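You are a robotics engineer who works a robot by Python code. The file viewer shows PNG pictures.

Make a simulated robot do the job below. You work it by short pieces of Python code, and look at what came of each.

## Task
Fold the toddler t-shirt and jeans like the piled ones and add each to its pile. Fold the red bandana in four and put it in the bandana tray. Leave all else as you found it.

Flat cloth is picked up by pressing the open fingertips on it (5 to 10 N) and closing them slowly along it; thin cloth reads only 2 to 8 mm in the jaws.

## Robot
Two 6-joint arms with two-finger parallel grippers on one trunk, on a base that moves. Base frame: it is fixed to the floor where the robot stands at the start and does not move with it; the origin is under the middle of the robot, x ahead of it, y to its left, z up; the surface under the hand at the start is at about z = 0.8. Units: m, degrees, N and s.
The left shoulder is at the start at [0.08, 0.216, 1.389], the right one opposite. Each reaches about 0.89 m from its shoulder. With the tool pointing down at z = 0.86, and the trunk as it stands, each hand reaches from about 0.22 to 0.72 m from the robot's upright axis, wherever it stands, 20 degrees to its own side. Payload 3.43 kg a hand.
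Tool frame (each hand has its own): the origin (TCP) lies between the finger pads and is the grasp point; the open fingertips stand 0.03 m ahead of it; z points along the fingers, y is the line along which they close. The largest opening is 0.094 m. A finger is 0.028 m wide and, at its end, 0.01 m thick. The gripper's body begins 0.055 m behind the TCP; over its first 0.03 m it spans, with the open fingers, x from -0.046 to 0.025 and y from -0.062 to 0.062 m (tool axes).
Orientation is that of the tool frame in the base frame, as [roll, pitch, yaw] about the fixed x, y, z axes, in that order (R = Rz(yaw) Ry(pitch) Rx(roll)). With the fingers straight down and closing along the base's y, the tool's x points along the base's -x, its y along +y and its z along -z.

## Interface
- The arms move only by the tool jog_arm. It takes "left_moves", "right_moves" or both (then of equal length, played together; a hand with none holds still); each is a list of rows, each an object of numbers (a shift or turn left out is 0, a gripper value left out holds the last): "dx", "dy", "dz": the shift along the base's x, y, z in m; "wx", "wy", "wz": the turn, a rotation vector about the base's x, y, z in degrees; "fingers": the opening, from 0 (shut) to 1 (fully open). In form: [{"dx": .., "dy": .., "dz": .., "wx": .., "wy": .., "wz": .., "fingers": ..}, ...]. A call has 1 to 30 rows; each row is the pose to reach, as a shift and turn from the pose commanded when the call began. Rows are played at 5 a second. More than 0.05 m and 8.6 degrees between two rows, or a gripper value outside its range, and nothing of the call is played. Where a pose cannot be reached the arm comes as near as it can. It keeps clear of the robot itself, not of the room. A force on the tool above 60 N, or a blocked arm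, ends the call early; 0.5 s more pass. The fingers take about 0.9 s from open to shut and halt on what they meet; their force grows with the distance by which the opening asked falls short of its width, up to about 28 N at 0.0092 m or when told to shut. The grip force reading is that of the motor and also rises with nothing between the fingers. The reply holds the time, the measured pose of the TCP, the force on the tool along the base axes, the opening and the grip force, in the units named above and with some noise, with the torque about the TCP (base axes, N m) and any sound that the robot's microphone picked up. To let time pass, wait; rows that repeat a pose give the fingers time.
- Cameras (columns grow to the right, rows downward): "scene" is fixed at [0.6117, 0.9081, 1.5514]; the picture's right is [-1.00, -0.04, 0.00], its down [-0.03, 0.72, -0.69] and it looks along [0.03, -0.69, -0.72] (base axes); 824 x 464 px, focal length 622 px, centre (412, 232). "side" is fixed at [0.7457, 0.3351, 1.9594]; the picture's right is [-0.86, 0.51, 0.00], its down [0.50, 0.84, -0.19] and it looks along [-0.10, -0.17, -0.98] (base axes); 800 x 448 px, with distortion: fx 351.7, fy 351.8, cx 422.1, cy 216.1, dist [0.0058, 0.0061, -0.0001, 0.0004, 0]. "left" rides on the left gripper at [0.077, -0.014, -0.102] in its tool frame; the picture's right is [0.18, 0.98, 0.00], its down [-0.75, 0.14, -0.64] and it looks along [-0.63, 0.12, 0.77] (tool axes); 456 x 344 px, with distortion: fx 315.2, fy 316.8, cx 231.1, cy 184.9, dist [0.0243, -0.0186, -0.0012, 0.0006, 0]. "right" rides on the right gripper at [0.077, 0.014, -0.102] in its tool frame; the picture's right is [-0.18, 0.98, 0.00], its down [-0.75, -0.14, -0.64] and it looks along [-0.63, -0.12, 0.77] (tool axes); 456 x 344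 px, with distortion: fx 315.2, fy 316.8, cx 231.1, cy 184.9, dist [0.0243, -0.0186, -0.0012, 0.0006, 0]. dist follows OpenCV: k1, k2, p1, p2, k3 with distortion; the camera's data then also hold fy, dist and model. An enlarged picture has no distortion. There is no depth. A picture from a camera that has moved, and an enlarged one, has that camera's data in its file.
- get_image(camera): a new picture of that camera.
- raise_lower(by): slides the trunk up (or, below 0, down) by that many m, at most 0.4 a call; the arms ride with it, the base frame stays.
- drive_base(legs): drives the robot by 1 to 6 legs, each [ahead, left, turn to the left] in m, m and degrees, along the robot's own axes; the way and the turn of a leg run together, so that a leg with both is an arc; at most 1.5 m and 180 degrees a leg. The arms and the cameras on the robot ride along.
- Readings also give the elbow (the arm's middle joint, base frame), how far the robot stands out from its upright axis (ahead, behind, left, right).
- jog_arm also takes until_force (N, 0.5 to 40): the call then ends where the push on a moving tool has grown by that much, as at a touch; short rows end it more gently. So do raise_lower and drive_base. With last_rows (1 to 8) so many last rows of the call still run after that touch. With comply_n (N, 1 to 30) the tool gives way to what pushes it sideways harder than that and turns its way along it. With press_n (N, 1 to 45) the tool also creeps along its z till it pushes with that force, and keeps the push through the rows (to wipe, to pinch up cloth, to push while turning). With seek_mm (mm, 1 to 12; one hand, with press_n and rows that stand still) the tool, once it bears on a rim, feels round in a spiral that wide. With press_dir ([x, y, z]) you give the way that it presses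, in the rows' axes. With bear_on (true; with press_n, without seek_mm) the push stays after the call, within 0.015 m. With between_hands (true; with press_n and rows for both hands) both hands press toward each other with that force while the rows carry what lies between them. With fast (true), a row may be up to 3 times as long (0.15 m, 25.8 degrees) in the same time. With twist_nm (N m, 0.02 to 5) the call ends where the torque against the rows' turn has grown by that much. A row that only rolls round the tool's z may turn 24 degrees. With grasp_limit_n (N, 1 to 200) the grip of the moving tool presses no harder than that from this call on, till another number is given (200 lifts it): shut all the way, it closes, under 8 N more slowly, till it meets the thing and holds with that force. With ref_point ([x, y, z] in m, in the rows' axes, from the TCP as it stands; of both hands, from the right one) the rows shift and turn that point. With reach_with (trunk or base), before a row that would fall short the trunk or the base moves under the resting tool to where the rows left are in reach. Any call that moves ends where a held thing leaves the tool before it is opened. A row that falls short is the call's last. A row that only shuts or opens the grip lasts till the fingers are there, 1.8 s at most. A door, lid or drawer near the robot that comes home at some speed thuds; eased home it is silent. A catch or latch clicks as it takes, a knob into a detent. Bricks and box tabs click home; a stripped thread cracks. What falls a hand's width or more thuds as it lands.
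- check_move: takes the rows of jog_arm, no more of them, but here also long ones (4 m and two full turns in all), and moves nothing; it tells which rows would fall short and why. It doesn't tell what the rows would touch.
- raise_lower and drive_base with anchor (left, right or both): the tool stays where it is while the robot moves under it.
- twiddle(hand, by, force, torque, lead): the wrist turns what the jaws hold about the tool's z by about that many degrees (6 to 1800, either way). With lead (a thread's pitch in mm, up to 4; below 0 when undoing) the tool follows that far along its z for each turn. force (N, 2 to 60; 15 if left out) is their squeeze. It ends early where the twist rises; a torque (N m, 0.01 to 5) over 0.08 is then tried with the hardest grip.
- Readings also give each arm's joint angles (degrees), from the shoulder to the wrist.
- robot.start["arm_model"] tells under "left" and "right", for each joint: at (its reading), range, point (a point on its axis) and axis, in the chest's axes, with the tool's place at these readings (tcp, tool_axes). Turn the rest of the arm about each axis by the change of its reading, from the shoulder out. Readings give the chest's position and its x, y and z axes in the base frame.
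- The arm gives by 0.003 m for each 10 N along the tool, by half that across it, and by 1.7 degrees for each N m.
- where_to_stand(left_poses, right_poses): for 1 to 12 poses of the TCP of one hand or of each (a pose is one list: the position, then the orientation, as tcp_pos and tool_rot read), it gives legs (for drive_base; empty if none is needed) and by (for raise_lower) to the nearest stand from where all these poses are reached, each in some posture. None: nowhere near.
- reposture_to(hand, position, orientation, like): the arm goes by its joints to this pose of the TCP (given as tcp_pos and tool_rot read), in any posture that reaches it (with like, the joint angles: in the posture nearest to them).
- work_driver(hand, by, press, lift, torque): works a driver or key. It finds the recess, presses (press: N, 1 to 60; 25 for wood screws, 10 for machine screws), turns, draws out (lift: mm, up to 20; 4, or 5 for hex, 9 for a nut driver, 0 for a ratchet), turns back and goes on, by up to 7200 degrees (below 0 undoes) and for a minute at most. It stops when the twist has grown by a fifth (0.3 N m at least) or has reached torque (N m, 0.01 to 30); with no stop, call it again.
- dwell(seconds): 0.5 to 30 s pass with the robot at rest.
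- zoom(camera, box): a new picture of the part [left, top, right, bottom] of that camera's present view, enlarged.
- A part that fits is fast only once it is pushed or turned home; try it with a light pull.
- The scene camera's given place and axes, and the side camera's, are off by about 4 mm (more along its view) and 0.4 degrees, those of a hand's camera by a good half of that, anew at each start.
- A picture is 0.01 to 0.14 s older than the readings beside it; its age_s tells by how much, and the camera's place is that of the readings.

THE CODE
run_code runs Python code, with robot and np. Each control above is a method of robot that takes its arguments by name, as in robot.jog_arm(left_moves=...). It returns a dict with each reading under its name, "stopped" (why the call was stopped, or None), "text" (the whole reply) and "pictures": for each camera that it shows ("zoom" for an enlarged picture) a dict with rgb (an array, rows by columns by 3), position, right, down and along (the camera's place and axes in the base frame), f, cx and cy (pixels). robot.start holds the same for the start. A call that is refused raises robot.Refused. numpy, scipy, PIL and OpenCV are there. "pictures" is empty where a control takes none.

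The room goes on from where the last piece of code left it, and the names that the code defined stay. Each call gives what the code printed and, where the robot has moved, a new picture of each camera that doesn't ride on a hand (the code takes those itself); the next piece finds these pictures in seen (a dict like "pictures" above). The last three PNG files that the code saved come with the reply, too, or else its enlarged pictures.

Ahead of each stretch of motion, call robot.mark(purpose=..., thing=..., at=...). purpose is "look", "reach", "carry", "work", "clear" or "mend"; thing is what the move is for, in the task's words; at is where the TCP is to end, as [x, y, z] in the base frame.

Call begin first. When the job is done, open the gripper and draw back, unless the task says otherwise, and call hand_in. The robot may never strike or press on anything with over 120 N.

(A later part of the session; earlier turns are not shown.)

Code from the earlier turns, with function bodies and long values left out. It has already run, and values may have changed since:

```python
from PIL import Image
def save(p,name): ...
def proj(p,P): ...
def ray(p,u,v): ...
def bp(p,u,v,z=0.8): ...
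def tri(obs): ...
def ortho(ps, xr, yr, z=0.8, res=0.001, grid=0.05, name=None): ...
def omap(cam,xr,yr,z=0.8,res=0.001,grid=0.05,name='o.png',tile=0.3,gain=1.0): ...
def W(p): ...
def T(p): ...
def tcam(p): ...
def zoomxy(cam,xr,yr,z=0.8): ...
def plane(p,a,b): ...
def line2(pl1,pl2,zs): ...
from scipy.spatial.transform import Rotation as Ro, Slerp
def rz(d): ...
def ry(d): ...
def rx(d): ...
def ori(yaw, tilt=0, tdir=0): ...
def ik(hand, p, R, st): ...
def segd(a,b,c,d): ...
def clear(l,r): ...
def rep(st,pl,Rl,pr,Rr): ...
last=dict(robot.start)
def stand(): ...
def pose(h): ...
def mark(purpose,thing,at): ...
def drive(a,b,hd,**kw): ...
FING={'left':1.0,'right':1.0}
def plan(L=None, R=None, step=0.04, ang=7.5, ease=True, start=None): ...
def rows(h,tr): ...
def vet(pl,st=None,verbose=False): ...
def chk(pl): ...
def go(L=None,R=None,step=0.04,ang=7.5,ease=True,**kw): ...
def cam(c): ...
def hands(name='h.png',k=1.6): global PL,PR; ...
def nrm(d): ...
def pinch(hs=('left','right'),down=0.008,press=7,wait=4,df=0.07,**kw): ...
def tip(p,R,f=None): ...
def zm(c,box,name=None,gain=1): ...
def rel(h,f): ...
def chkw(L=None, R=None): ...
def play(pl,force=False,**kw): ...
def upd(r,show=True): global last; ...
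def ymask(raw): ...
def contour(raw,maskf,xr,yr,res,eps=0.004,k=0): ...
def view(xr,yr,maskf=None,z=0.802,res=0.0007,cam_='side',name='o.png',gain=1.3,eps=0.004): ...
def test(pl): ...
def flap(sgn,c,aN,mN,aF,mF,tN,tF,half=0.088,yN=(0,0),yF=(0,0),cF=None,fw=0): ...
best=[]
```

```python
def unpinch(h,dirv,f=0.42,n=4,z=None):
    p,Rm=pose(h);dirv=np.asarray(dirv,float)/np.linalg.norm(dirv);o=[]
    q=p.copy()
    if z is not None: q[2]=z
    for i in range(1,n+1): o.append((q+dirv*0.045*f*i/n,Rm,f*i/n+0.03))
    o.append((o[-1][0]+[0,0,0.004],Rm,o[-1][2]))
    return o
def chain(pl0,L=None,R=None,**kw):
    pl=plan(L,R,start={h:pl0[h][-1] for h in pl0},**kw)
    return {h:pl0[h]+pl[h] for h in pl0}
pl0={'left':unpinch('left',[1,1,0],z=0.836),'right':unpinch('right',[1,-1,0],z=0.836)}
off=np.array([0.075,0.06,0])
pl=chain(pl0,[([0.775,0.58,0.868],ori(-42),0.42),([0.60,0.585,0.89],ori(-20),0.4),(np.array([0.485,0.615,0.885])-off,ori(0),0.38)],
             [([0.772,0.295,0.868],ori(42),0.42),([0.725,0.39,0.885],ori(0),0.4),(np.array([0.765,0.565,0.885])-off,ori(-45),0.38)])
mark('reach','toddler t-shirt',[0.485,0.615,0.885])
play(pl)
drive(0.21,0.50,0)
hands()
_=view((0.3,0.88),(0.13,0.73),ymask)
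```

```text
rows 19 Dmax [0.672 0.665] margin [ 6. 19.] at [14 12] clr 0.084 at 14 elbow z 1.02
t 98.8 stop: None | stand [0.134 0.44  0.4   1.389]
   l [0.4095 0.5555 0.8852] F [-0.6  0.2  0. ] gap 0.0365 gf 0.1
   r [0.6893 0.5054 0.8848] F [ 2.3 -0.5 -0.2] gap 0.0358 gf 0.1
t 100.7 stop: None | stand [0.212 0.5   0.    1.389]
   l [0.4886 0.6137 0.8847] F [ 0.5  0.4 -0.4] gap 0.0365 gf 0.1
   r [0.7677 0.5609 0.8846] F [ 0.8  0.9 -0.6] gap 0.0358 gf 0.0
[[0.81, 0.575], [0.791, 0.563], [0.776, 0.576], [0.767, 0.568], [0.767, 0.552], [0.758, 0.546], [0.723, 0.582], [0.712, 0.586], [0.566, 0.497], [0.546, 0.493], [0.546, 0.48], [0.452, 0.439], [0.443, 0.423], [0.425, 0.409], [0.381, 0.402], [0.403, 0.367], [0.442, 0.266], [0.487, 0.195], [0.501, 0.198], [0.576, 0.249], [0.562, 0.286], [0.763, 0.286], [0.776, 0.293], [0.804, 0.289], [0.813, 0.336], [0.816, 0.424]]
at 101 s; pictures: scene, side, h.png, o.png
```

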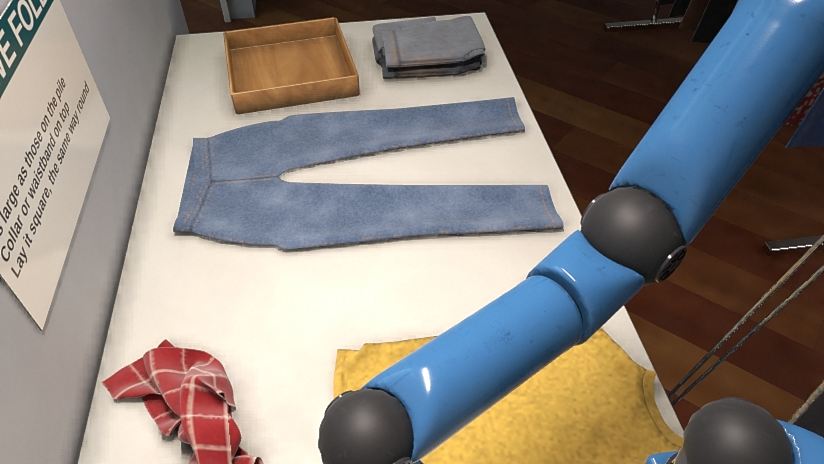

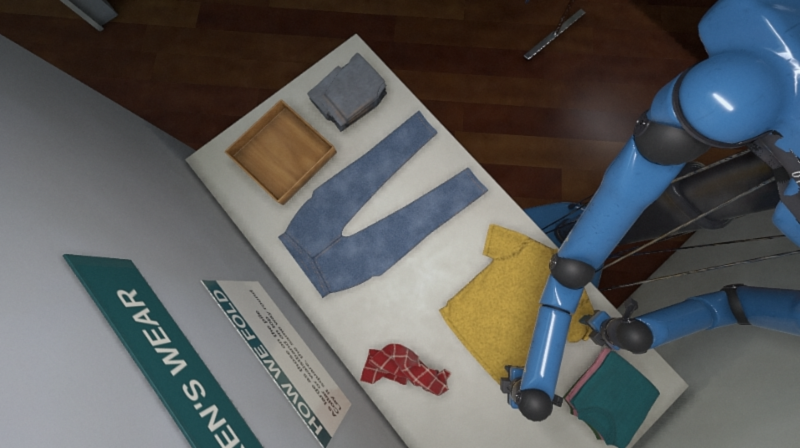

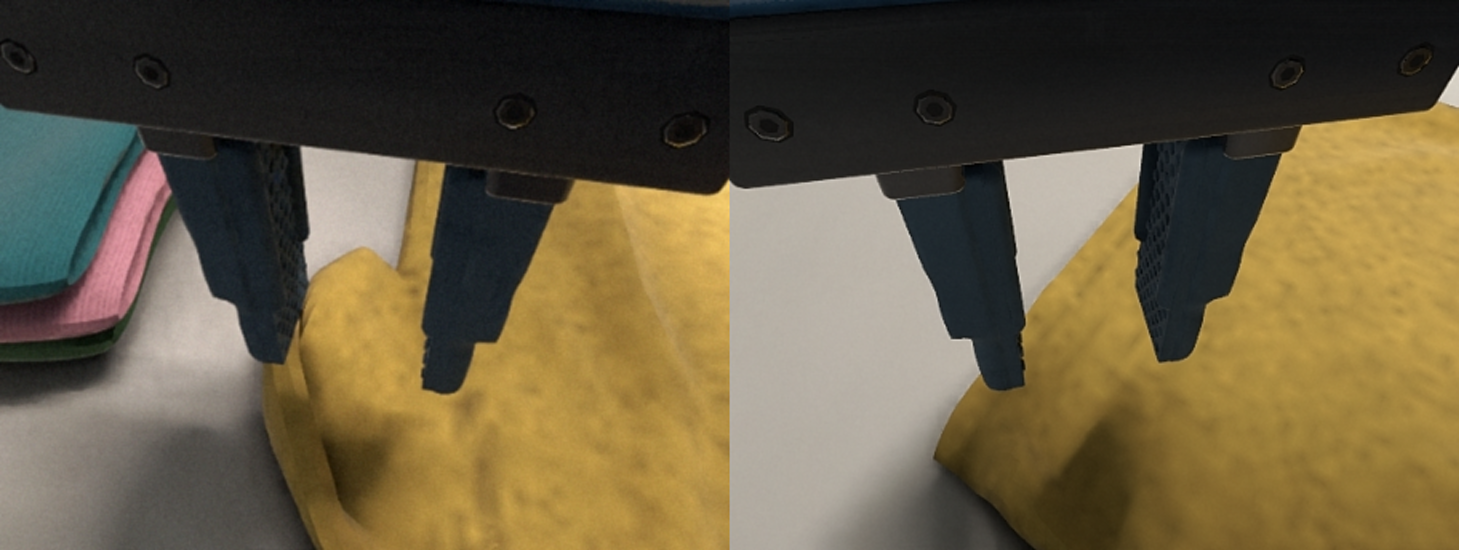

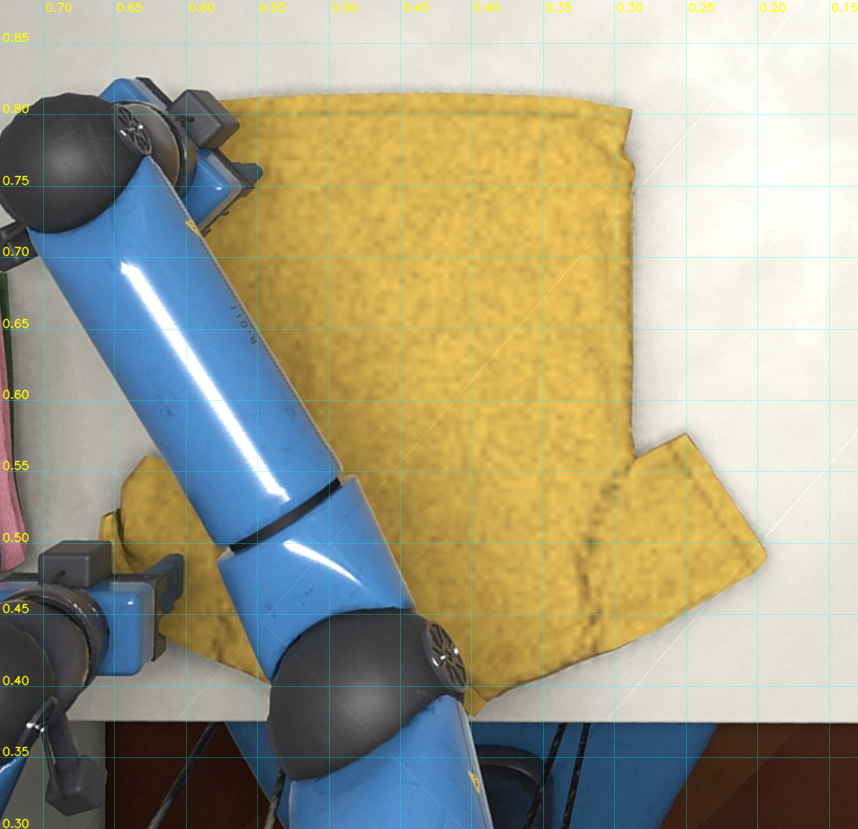

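```python
def hortho(xr,yr,z=0.804,res=0.0005,which='LR',name='a.png'):
    ims=[]
    for w,x_,y_ in zip(which,xr,yr):
        ortho(PL if w=='L' else PR,x_,y_,z=z,res=res,grid=0.02,name='tmp.png');ims.append(np.array(Image.open('tmp.png')))
    H=max(i.shape[0] for i in ims)
    save(np.hstack([np.pad(i,((0,H-i.shape[0]),(0,6),(0,0))) for i in ims]),name)
    import os;os.remove('tmp.png')
hortho([(0.42,0.70),(0.62,0.90)],[(0.48,0.76),(0.40,0.70)],res=0.0004)
```

```text
at 101 s; pictures: a.png
```

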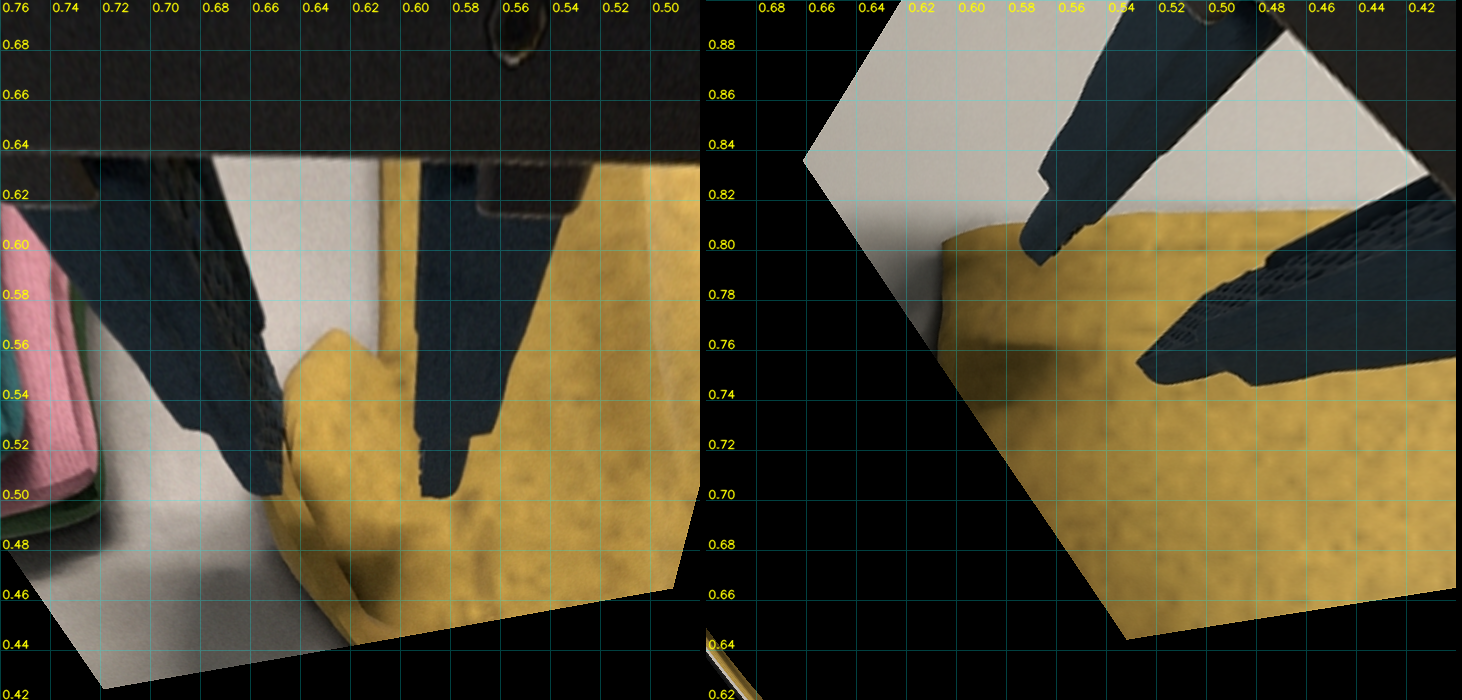

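```python
def pinch2(dirs,down=0.006,press=6,n=7,wait=2):
    # dirs: per hand, the way (table axes) toward the finger that is to stay still, or None
    mv={}
    for h,dv in dirs.items():
        f=FING[h];d=down[h] if isinstance(down,dict) else down
        w=np.zeros(3) if dv is None else W(np.asarray(dv,float)/np.linalg.norm(dv))*(f*0.094-0.004)/2
        o=[dict(dz=-d*0.7,fingers=f)]+[dict(dz=-d,fingers=f)]*wait
        for i in range(1,n+1): o.append(dict(dx=float(w[0]*i/n),dy=float(w[1]*i/n),dz=-d,fingers=float(f*(1-i/n))))
        o.append(dict(o[-1]))
        mv[h+'_moves']=o
    r=upd(robot.jog_arm(**mv,press_n=press))
    for h in dirs: FING[h]=0.0
    return r
mark('reach','toddler t-shirt',[0.497,0.624,0.835])
go([([0.497,0.623,0.86],ori(0),0.36),([0.497,0.624,0.843],None,0.36)],[([0.779,0.580,0.86],ori(-45),0.34),([0.781,0.583,0.84],None,0.34)],step=0.02)
pinch2({'left':[0,-1,0],'right':[-1,-1,0]},down={'left':0.007,'right':0.006},n=5)
hands()
```

```text
rows 4 Dmax [0.408 0.668] margin [10. 24.] at [0 0] clr 0.089 at 0 elbow z 1.04
t 102.0 stop: None | stand [0.211 0.5   0.    1.389]
   l [0.4965 0.624  0.843 ] F [-1.3 -0.1  0.1] gap 0.0335 gf 0.0
   r [0.78   0.5822 0.8405] F [1.8 0.4 0.1] gap 0.0329 gf 0.1
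t 104.2 stop: None | stand [0.21  0.5   0.    1.389]
   l [0.4958 0.6092 0.8344] F [-0.7 -0.3  6.3] gap 0.0036 gf 27.9
   r [0.7714 0.5738 0.8324] F [2.9 1.7 6.3] gap 0.0029 gf 27.5
at 104 s; pictures: scene, side, h.png
```

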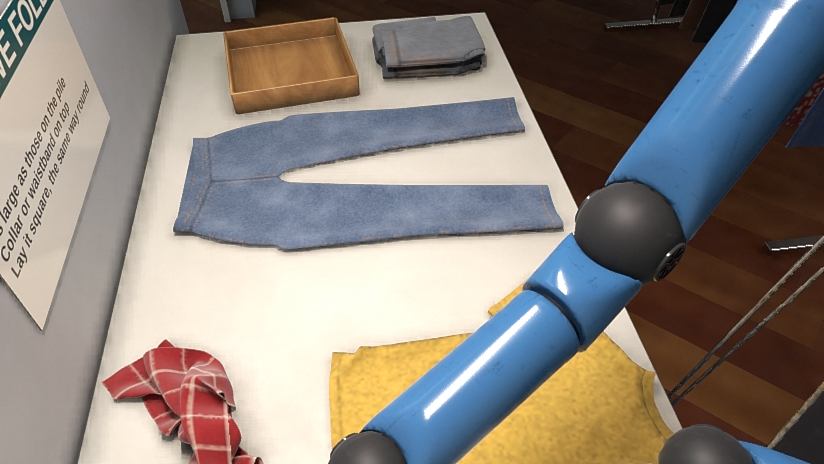

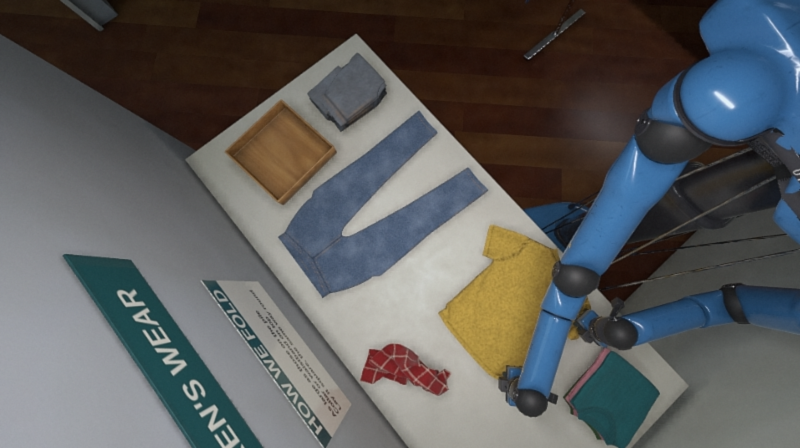

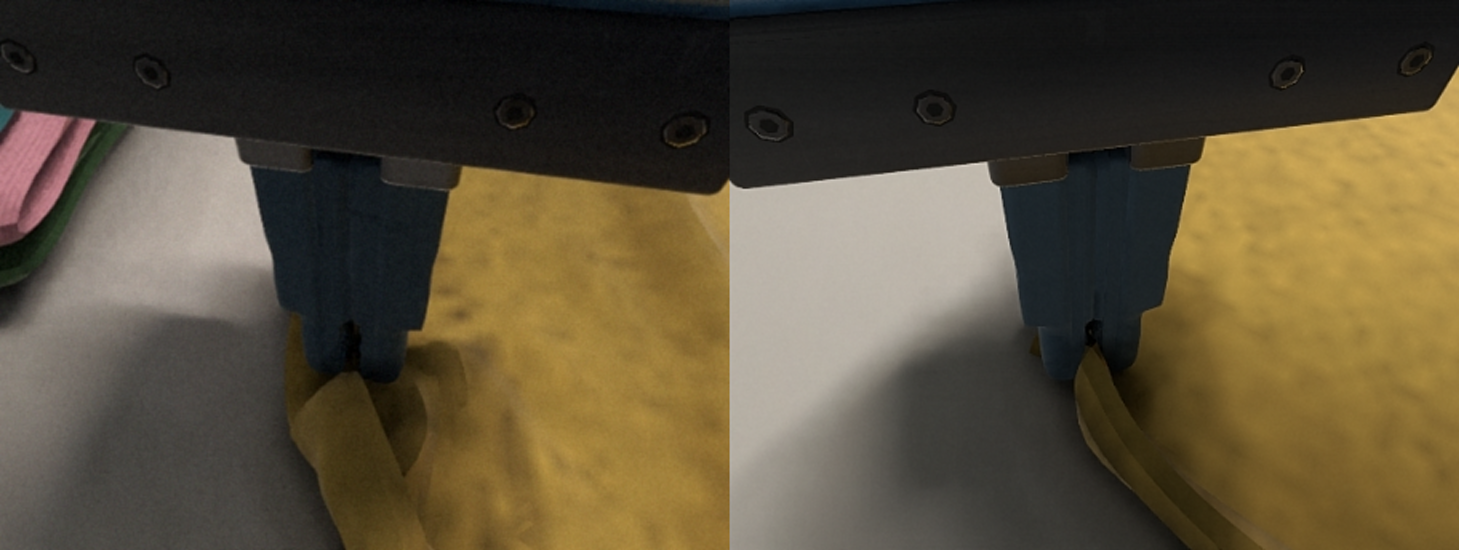

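```python
N,Fa=flap(1,0.450,0.496,0.159,0.771,0.127,15,25,yN=(0,0),yF=(-45,-25),cF=0.447,fw=15)
pl=plan(N,Fa,step=0.016,ang=5)
vet(pl,verbose=True);print(test(pl))
mark('work','toddler t-shirt',N[-1][0])
play(pl)
hands()
_=view((0.3,0.88),(0.13,0.73))
```

```text
0 [-29. -20. 119.  -1. -98.  29.] [-31.  37.  45.   1. -81.  75.] [ 0.412  0.657 16.935 33.829  0.084  1.036]
1 [ -32.  -20.  121.   -4. -100.   32.] [-30.  36.  49.   2. -83.  72.] [ 0.4    0.649 15.079 31.569  0.08   1.036]
2 [ -36.  -20.  123.   -7. -102.   35.] [-29.  34.  53.   4. -85.  70.] [ 0.39   0.642 13.434 29.818  0.076  1.036]
3 [ -40.  -19.  125.   -9. -103.   38.] [-28.  33.  57.   5. -87.  68.] [ 0.382  0.633 11.678 28.236  0.072  1.035]
4 [ -44.  -18.  126.  -12. -105.   42.] [-27.  31.  60.   7. -88.  65.] [ 0.378  0.626 10.053 27.006  0.065  1.033]
5 [ -48.  -17.  126.  -14. -106.   45.] [-25.  30.  63.   9. -89.  63.] [ 0.379  0.619  8.803 26.233  0.057  1.032]
6 [ -52.  -15.  125.  -16. -108.   48.] [-24.  29.  65.  10. -89.  60.] [ 0.383  0.613  7.485 25.569  0.047  1.03 ]
7 [ -56.  -14.  123.  -18. -109.   51.] [-22.  28.  67.  12. -90.  58.] [ 0.39   0.608  6.5   25.171  0.038  1.028]
8 [ -58.  -11.  121.  -19. -110.   53.] [-21.  27.  68.  14. -90.  55.] [ 0.401  0.604  5.415 25.239  0.027  1.026]
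9 [ -60.   -9.  118.  -20. -110.   55.] [-19.  26.  69.  15. -89.  52.] [4.1600e-01 6.0200e-01 4.7970e+00 2.5597e+01 1.5000e-02 1.0250e+00]
10 [ -61.   -7.  115.  -20. -110.   56.] [-18.  25.  70.  17. -89.  49.] [4.3000e-01 6.0100e-01 4.6520e+00 2.6135e+01 4.0000e-03 1.0250e+00]
11 [ -63.   -5.  111.  -20. -110.   58.] [-16.  24.  69.  19. -88.  46.] [ 4.4700e-01  6.0200e-01  5.2440e+00  2.7159e+01 -6.0000e-03  1.0250e+00]
12 [ -64.   -4.  107.  -20. -108.   60.] [-15.  24.  68.  21. -86.  42.] [ 4.6400e-01  6.0400e-01  6.5400e+00  2.8559e+01 -1.3000e-02  1.0250e+00]
13 [ -64.   -3.  104.  -21. -107.   61.] [-14.  23.  67.  23. -85.  39.] [ 4.7900e-01  6.0800e-01  8.1270e+00  3.0243e+01 -1.4000e-02  1.0250e+00]
14 [ -64.   -3.  102.  -21. -106.   62.] [-14.  23.  66.  24. -84.  37.] [ 4.8600e-01  6.1100e-01  9.0820e+00  3.1194e+01 -1.3000e-02  1.0250e+00]
rows 15 Dmax [0.486 0.657] margin [ 5. 25.] at [10  7] clr -0.014 at 13 elbow z 1.02
(False, "left hand would fall short: row 11, 12, 13, 14, 15 (row 11: the arm would meet the robot's body; short by 0.012 m and 1.0 degrees; no clear posture reaches the last pose from here; it does with the base 0.0 m ahead and -0.1 to the left; it does with the tool turned by [-14.0, -3.0, -4.0] degrees about the base axes; with reach_with the robot looks for a place from which the rows are in reach)")
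rows 15 Dmax [0.486 0.657] margin [ 5. 25.] at [10  7] clr -0.014 at 13 elbow z 1.02
left hand would fall short: row 11, 12, 13, 14, 15 (row 11: the arm would meet the robot's body; short by 0.012 m and 1.0 degrees; no clear posture reaches the last pose from here; it does with the base 0.0 m ahead and -0.1 to the left; it does with the tool turned by [-14.0, -3.0, -4.0] degrees about the base axes; with reach_with the robot looks for a place from which the rows are in reach)
Traceback (most recent call last):
  File "code39", line 6, in <module>
    play(pl)
    ~~~~^^^^
  File "code20", line 10, in play
    if not force: raise RuntimeError('short')
                  ^^^^^^^^^^^^^^^^^^^^^^^^^^^
RuntimeError: short
at 104 s; pictures: scene, side
```

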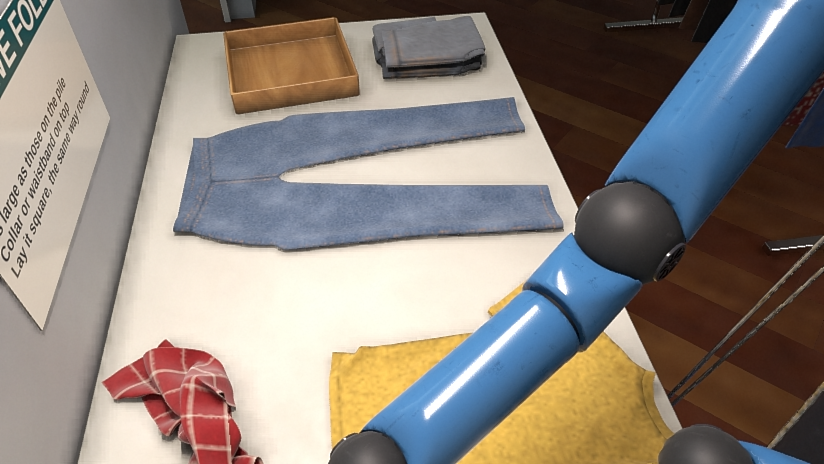

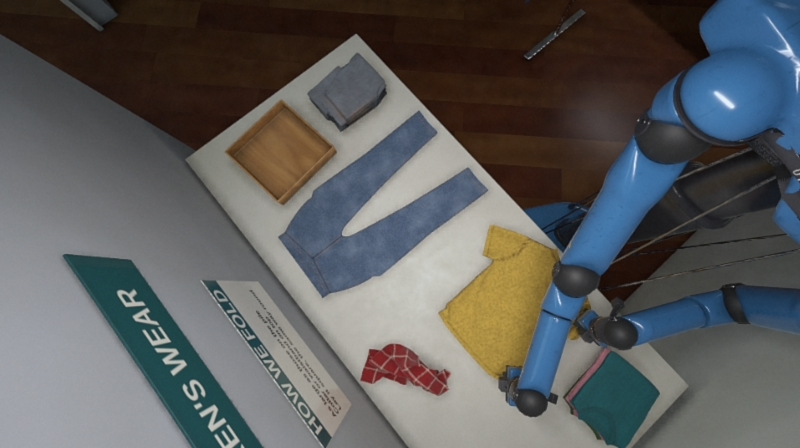

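```python
np.set_printoptions(suppress=True)
N,Fa=flap(1,0.450,0.496,0.159,0.771,0.127,0,25,yN=(0,0),yF=(-45,-25),cF=0.447,fw=8)
pl=plan(N,Fa,step=0.016,ang=5)
mark('work','toddler t-shirt',N[-1][0])
play(pl)
hands()
_=view((0.3,0.88),(0.13,0.73))
```

```text
rows 14 Dmax [0.45  0.657] margin [ 9. 25.] at [7 7] clr 0.038 at 12 elbow z 1.03
t 107.5 stop: None | stand [0.211 0.5   0.    1.389]
   l [0.4924 0.4704 0.8489] F [-1.   0.1  0.1] gap 0.0036 gf 27.6
   r [0.7701 0.486  0.8409] F [0.9 1.  1.4] gap 0.0029 gf 27.4
at 108 s; pictures: scene, side, h.png, o.png
```

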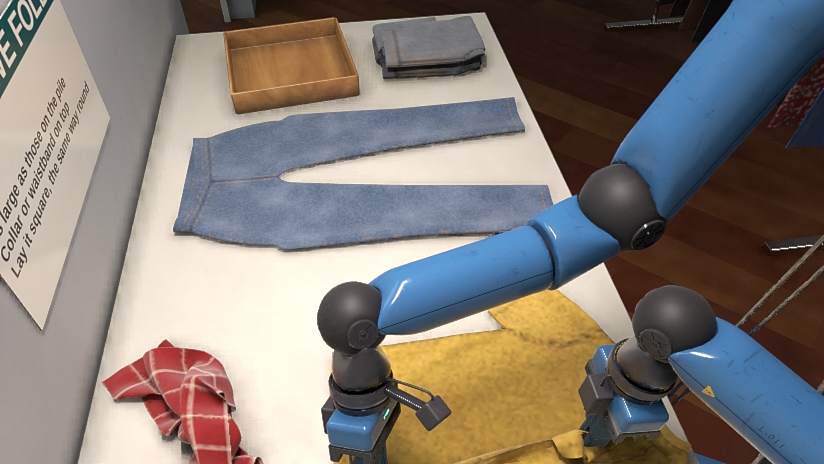

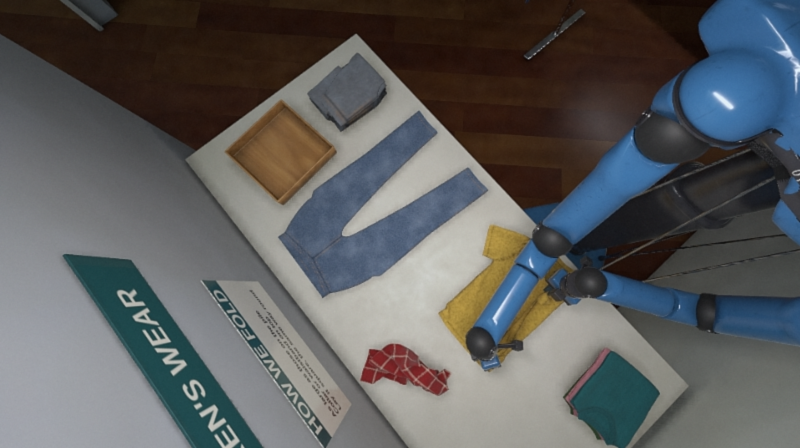

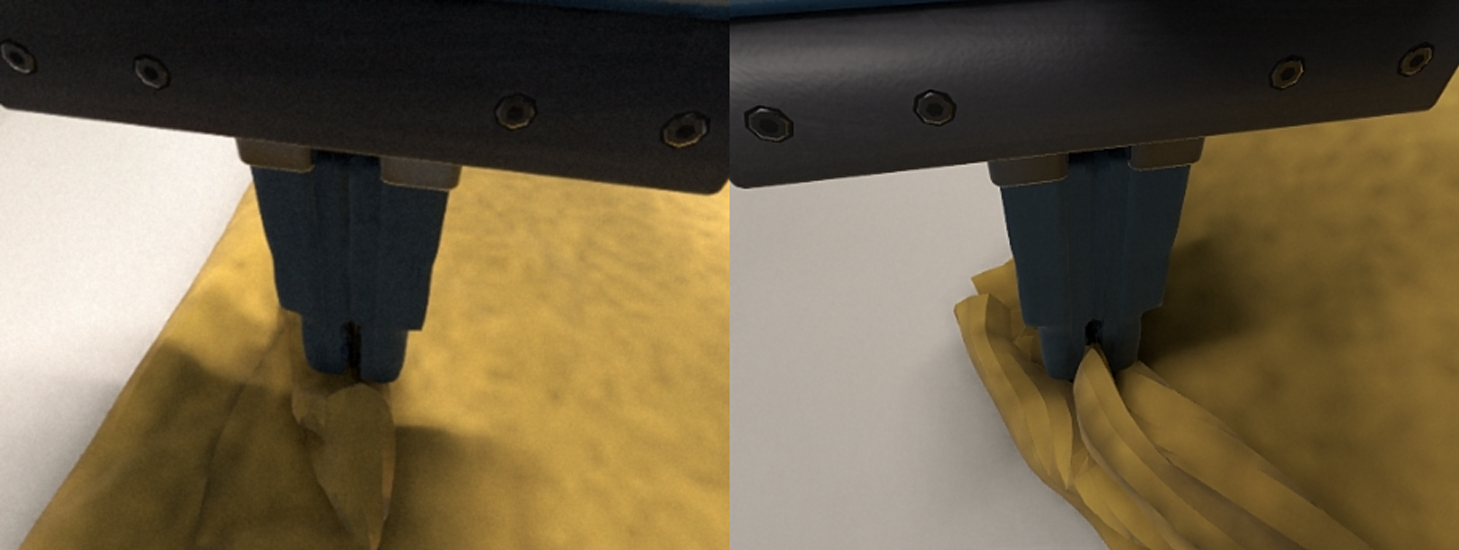

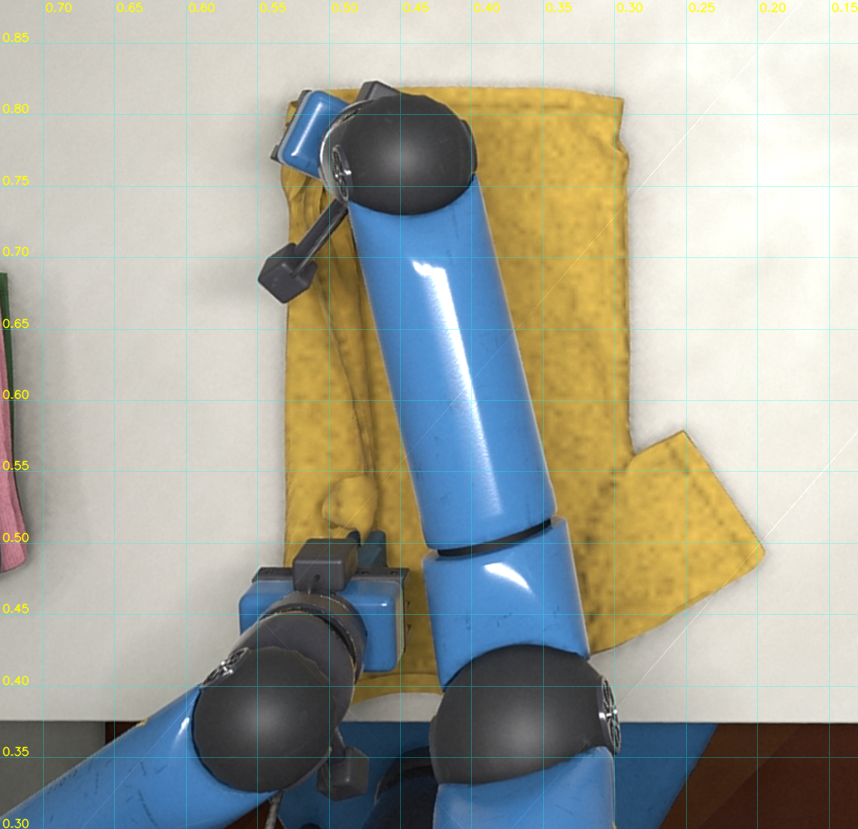

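```python
p,Rm=pose('left');t0_=p+0.03*Rm[:,2]
def tr(yaw,side,fw): return ry(-fw)@ori(yaw,side,90)
Lw=[tip(t0_+[0,-0.004,-0.002],tr(0,-1,8),0.2),tip(t0_+[0,-0.014,-0.003],tr(0,-4,8),0.3),tip(t0_+[0,-0.04,-0.002],tr(0,-12,8),0.3),tip(t0_+[0,-0.042,0.025],tr(0,-16,8),0.3),tip([0.50,0.52,0.88],tr(0,-10,10),0.34),tip([0.52,0.58,0.88],tr(10,0,10),0.34)]
mark('clear','toddler t-shirt',Lw[-1][0])
go(Lw,step=[0.004,0.006,0.014,0.02,0.035,0.035])
Rw=[tip([0.774,0.497,0.82],ori(-10,55,90),0)]
mark('work','toddler t-shirt',Rw[-1][0])
go(None,Rw)
hands()
_=view((0.3,0.88),(0.13,0.73))
```

```text
rows 11 Dmax [0.453 0.612] margin [12. 32.] at [10  0] clr 0.041 at 0 elbow z 1.03
t 110.4 stop: None | stand [0.211 0.5   0.    1.389]
   l [0.5151 0.5803 0.9097] F [-0.5 -0.5  0.5] gap 0.0323 gf 0.0
   r [0.7701 0.4859 0.8409] F [0.7 0.8 0.7] gap 0.0029 gf 27.6
rows 6 Dmax [0.362 0.65 ] margin [12. 32.] at [0 0] clr 0.139 at 0 elbow z 1.03
t 112.0 stop: None | stand [0.211 0.5   0.    1.389]
   l [0.515  0.5799 0.9096] F [-0.4 -0.5  0.4] gap 0.0323 gf 0.1
   r [0.7736 0.4721 0.8375] F [2.2 2.4 0.4] gap 0.0029 gf 28.1
at 112 s; pictures: scene, side, h.png, o.png
```

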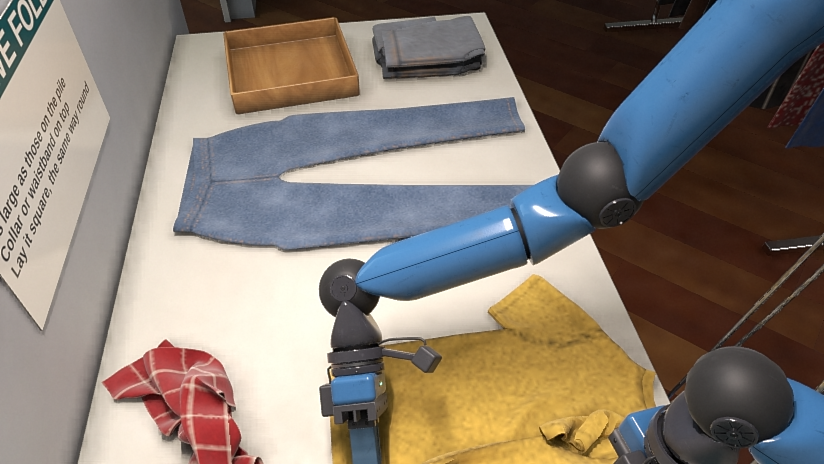

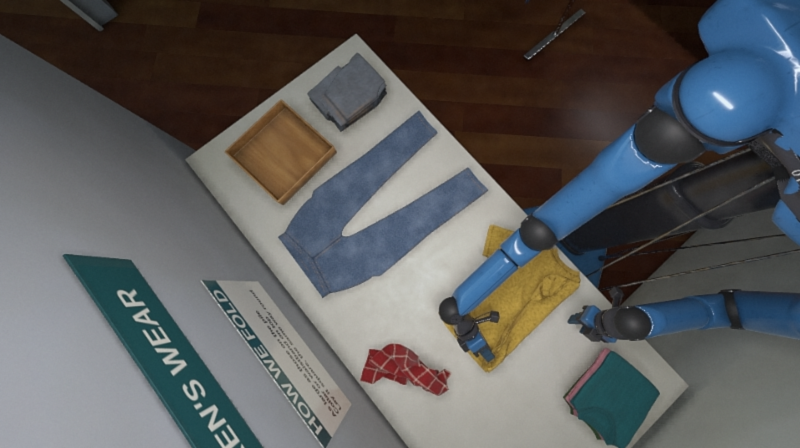

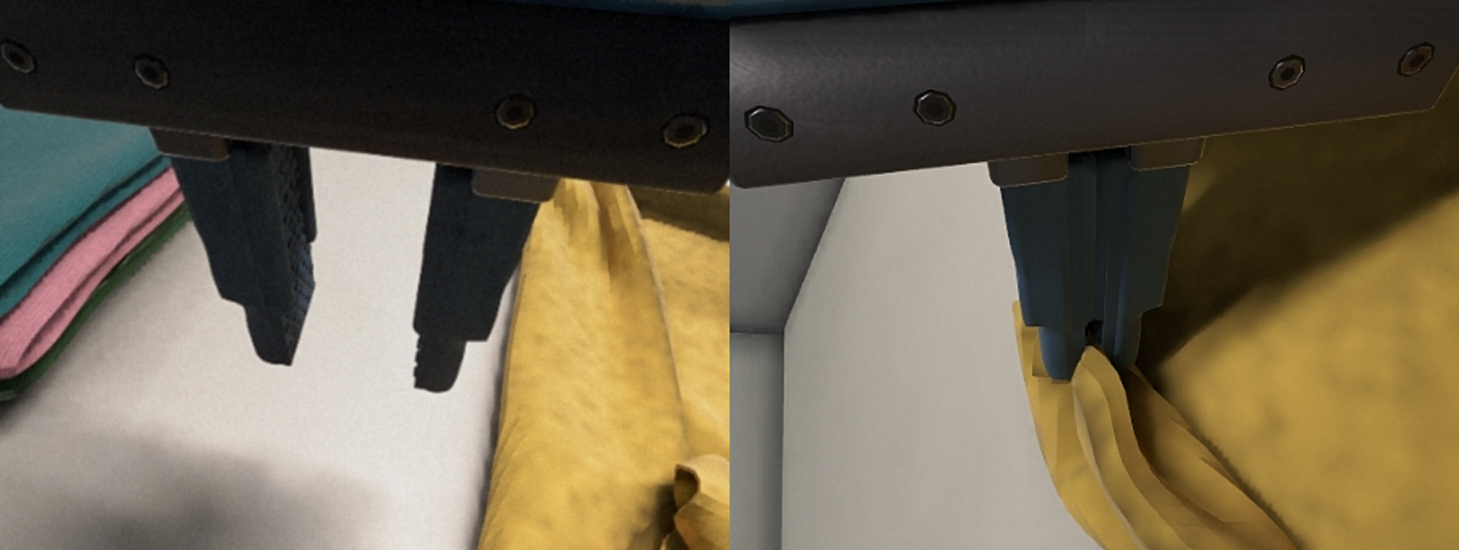

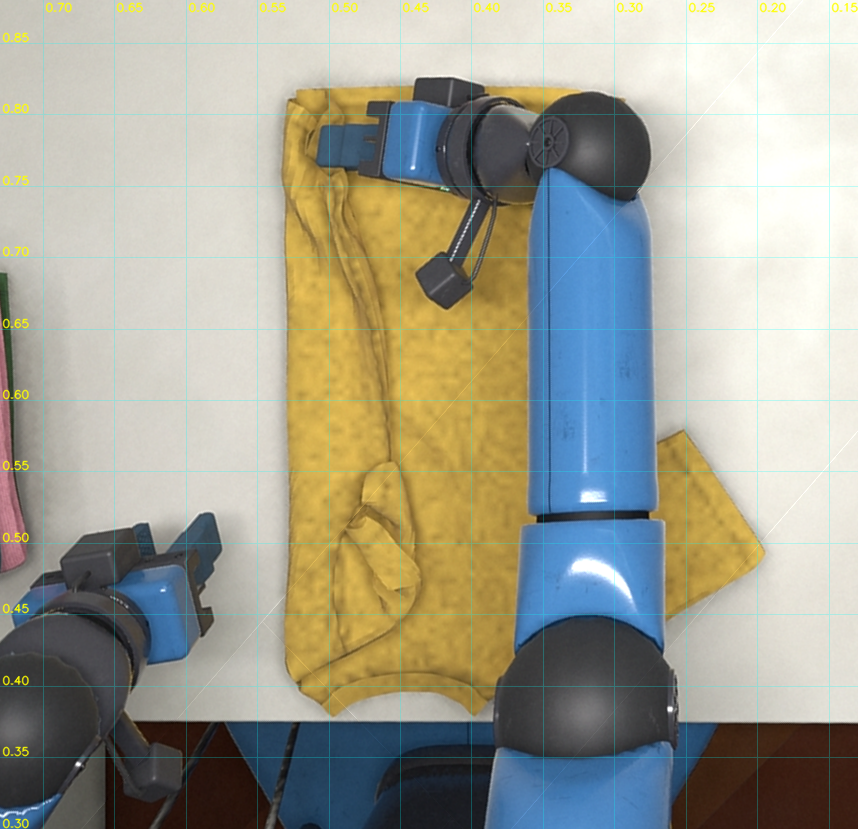

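```python
p,Rm=pose('right');t0_=p+0.03*Rm[:,2]
Rw=[tip(t0_+[0,-0.003,0.001],Rm,0.18),tip(t0_+[0.001,-0.010,0.002],Rm,0.24),tip(t0_+[0.003,-0.04,0.001],ori(-10,48,90),0.24),tip(t0_+[0.0,-0.06,0.02],ori(-5,40,90),0.3),tip([0.66,0.37,0.865],ori(10,15,90),0.36),tip([0.52,0.345,0.86],ori(30,0,90),0.38)]
mark('clear','toddler t-shirt',Rw[-1][0])
go(None,Rw,step=[0.003,0.005,0.012,0.02,0.04,0.04])
hands()
_=view((0.3,0.88),(0.13,0.73),ymask)
```

```text
rows 15 Dmax [0.362 0.648] margin [12.  6.] at [ 0 12] clr 0.102 at 14 elbow z 1.02
t 115.4 stop: None | stand [0.211 0.5   0.    1.389]
   l [0.5149 0.5798 0.9096] F [-0.3 -0.4  0. ] gap 0.0323 gf 0.0
   r [0.5197 0.3447 0.8906] F [1.2 2.2 0.6] gap 0.0358 gf 0.0
[[0.823, 0.503], [0.799, 0.514], [0.711, 0.523], [0.417, 0.533], [0.4, 0.523], [0.382, 0.501], [0.394, 0.477], [0.398, 0.441], [0.431, 0.447], [0.481, 0.423], [0.492, 0.404], [0.512, 0.409], [0.534, 0.378], [0.517, 0.36], [0.534, 0.332], [0.489, 0.304], [0.469, 0.31], [0.454, 0.337], [0.424, 0.337], [0.417, 0.33], [0.442, 0.269], [0.482, 0.202], [0.492, 0.194], [0.577, 0.25], [0.564, 0.286], [0.764, 0.283], [0.783, 0.29], [0.806, 0.285], [0.816, 0.334]]
at 115 s; pictures: scene, side, h.png, o.png
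```

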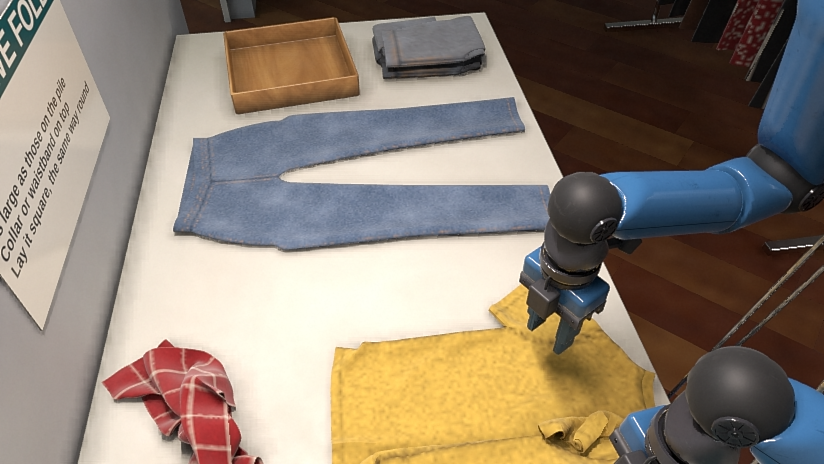

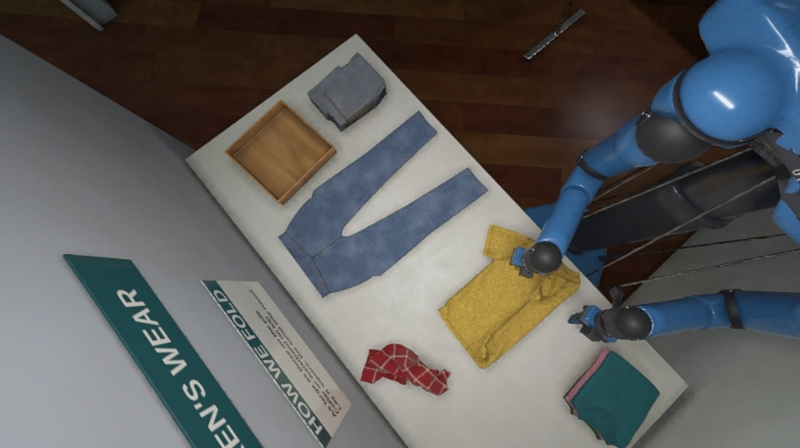

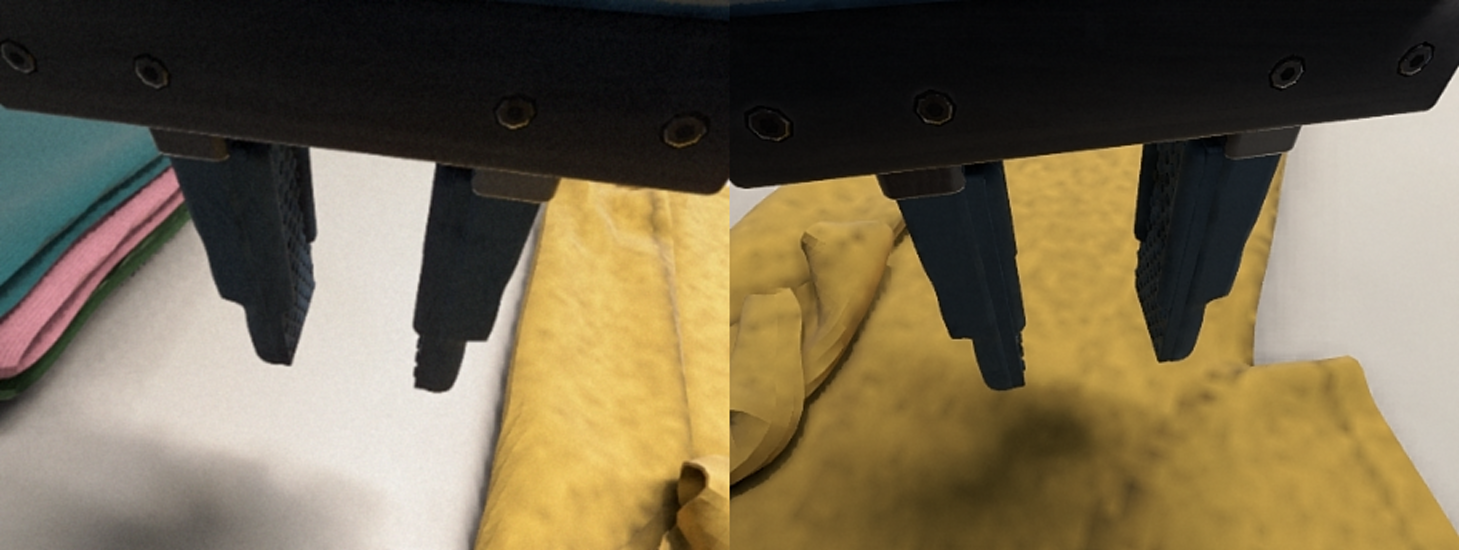

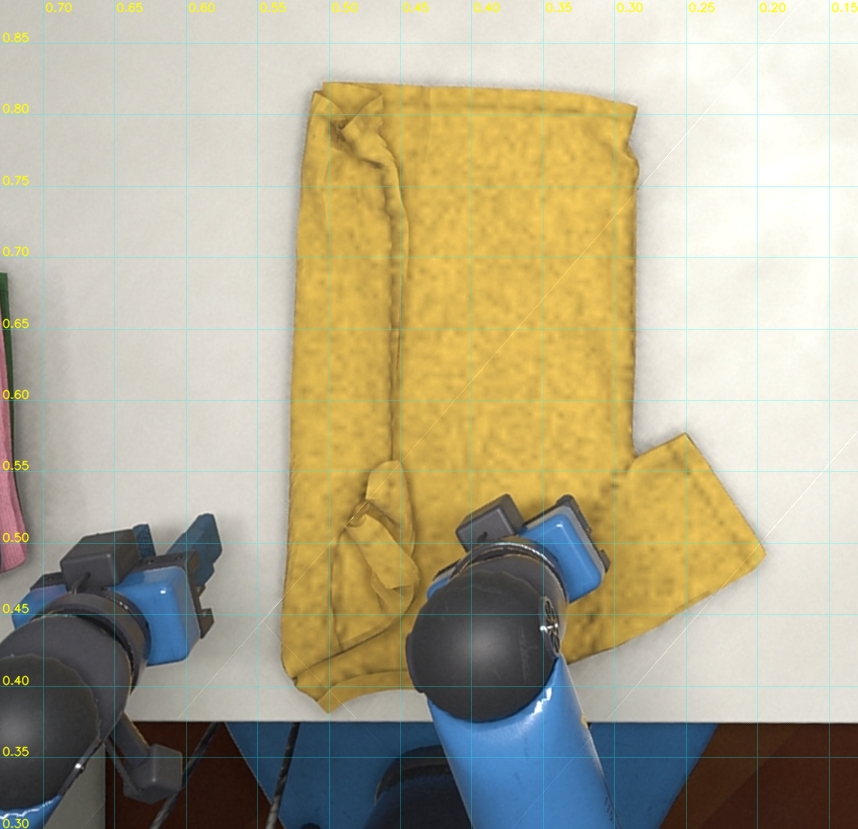

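```python
mark('reach','toddler t-shirt',[0.783,0.308,0.84])
go([([0.65,0.50,0.90],ori(30,3),0.34),([0.772,0.428,0.885],ori(45),0.34)])
drive(0.21,0.385,0)
hands()
hortho([(0.62,0.90),(0.42,0.70)],[(0.18,0.48),(0.10,0.38)],res=0.0004)
```

```text
rows 9 Dmax [0.635 0.377] margin [8. 7.] at [2 0] clr 0.050 at 4 elbow z 1.02
t 117.7 stop: None | stand [0.211 0.5   0.    1.389]
   l [0.7717 0.4288 0.8857] F [-0.  -0.7 -0.7] gap 0.0323 gf 0.1
   r [0.5197 0.345  0.8907] F [0.5 1.5 0.8] gap 0.0358 gf 0.1
t 119.6 stop: None | stand [ 0.211  0.384 -0.2    1.389]
   l [0.7712 0.3105 0.8849] F [-1.7  1.8 -0.2] gap 0.0323 gf 0.0
   r [0.5195 0.2283 0.8901] F [ 0.1  1.9 -1.3] gap 0.0358 gf 0.1
at 120 s; pictures: scene, side, h.png, a.png
```

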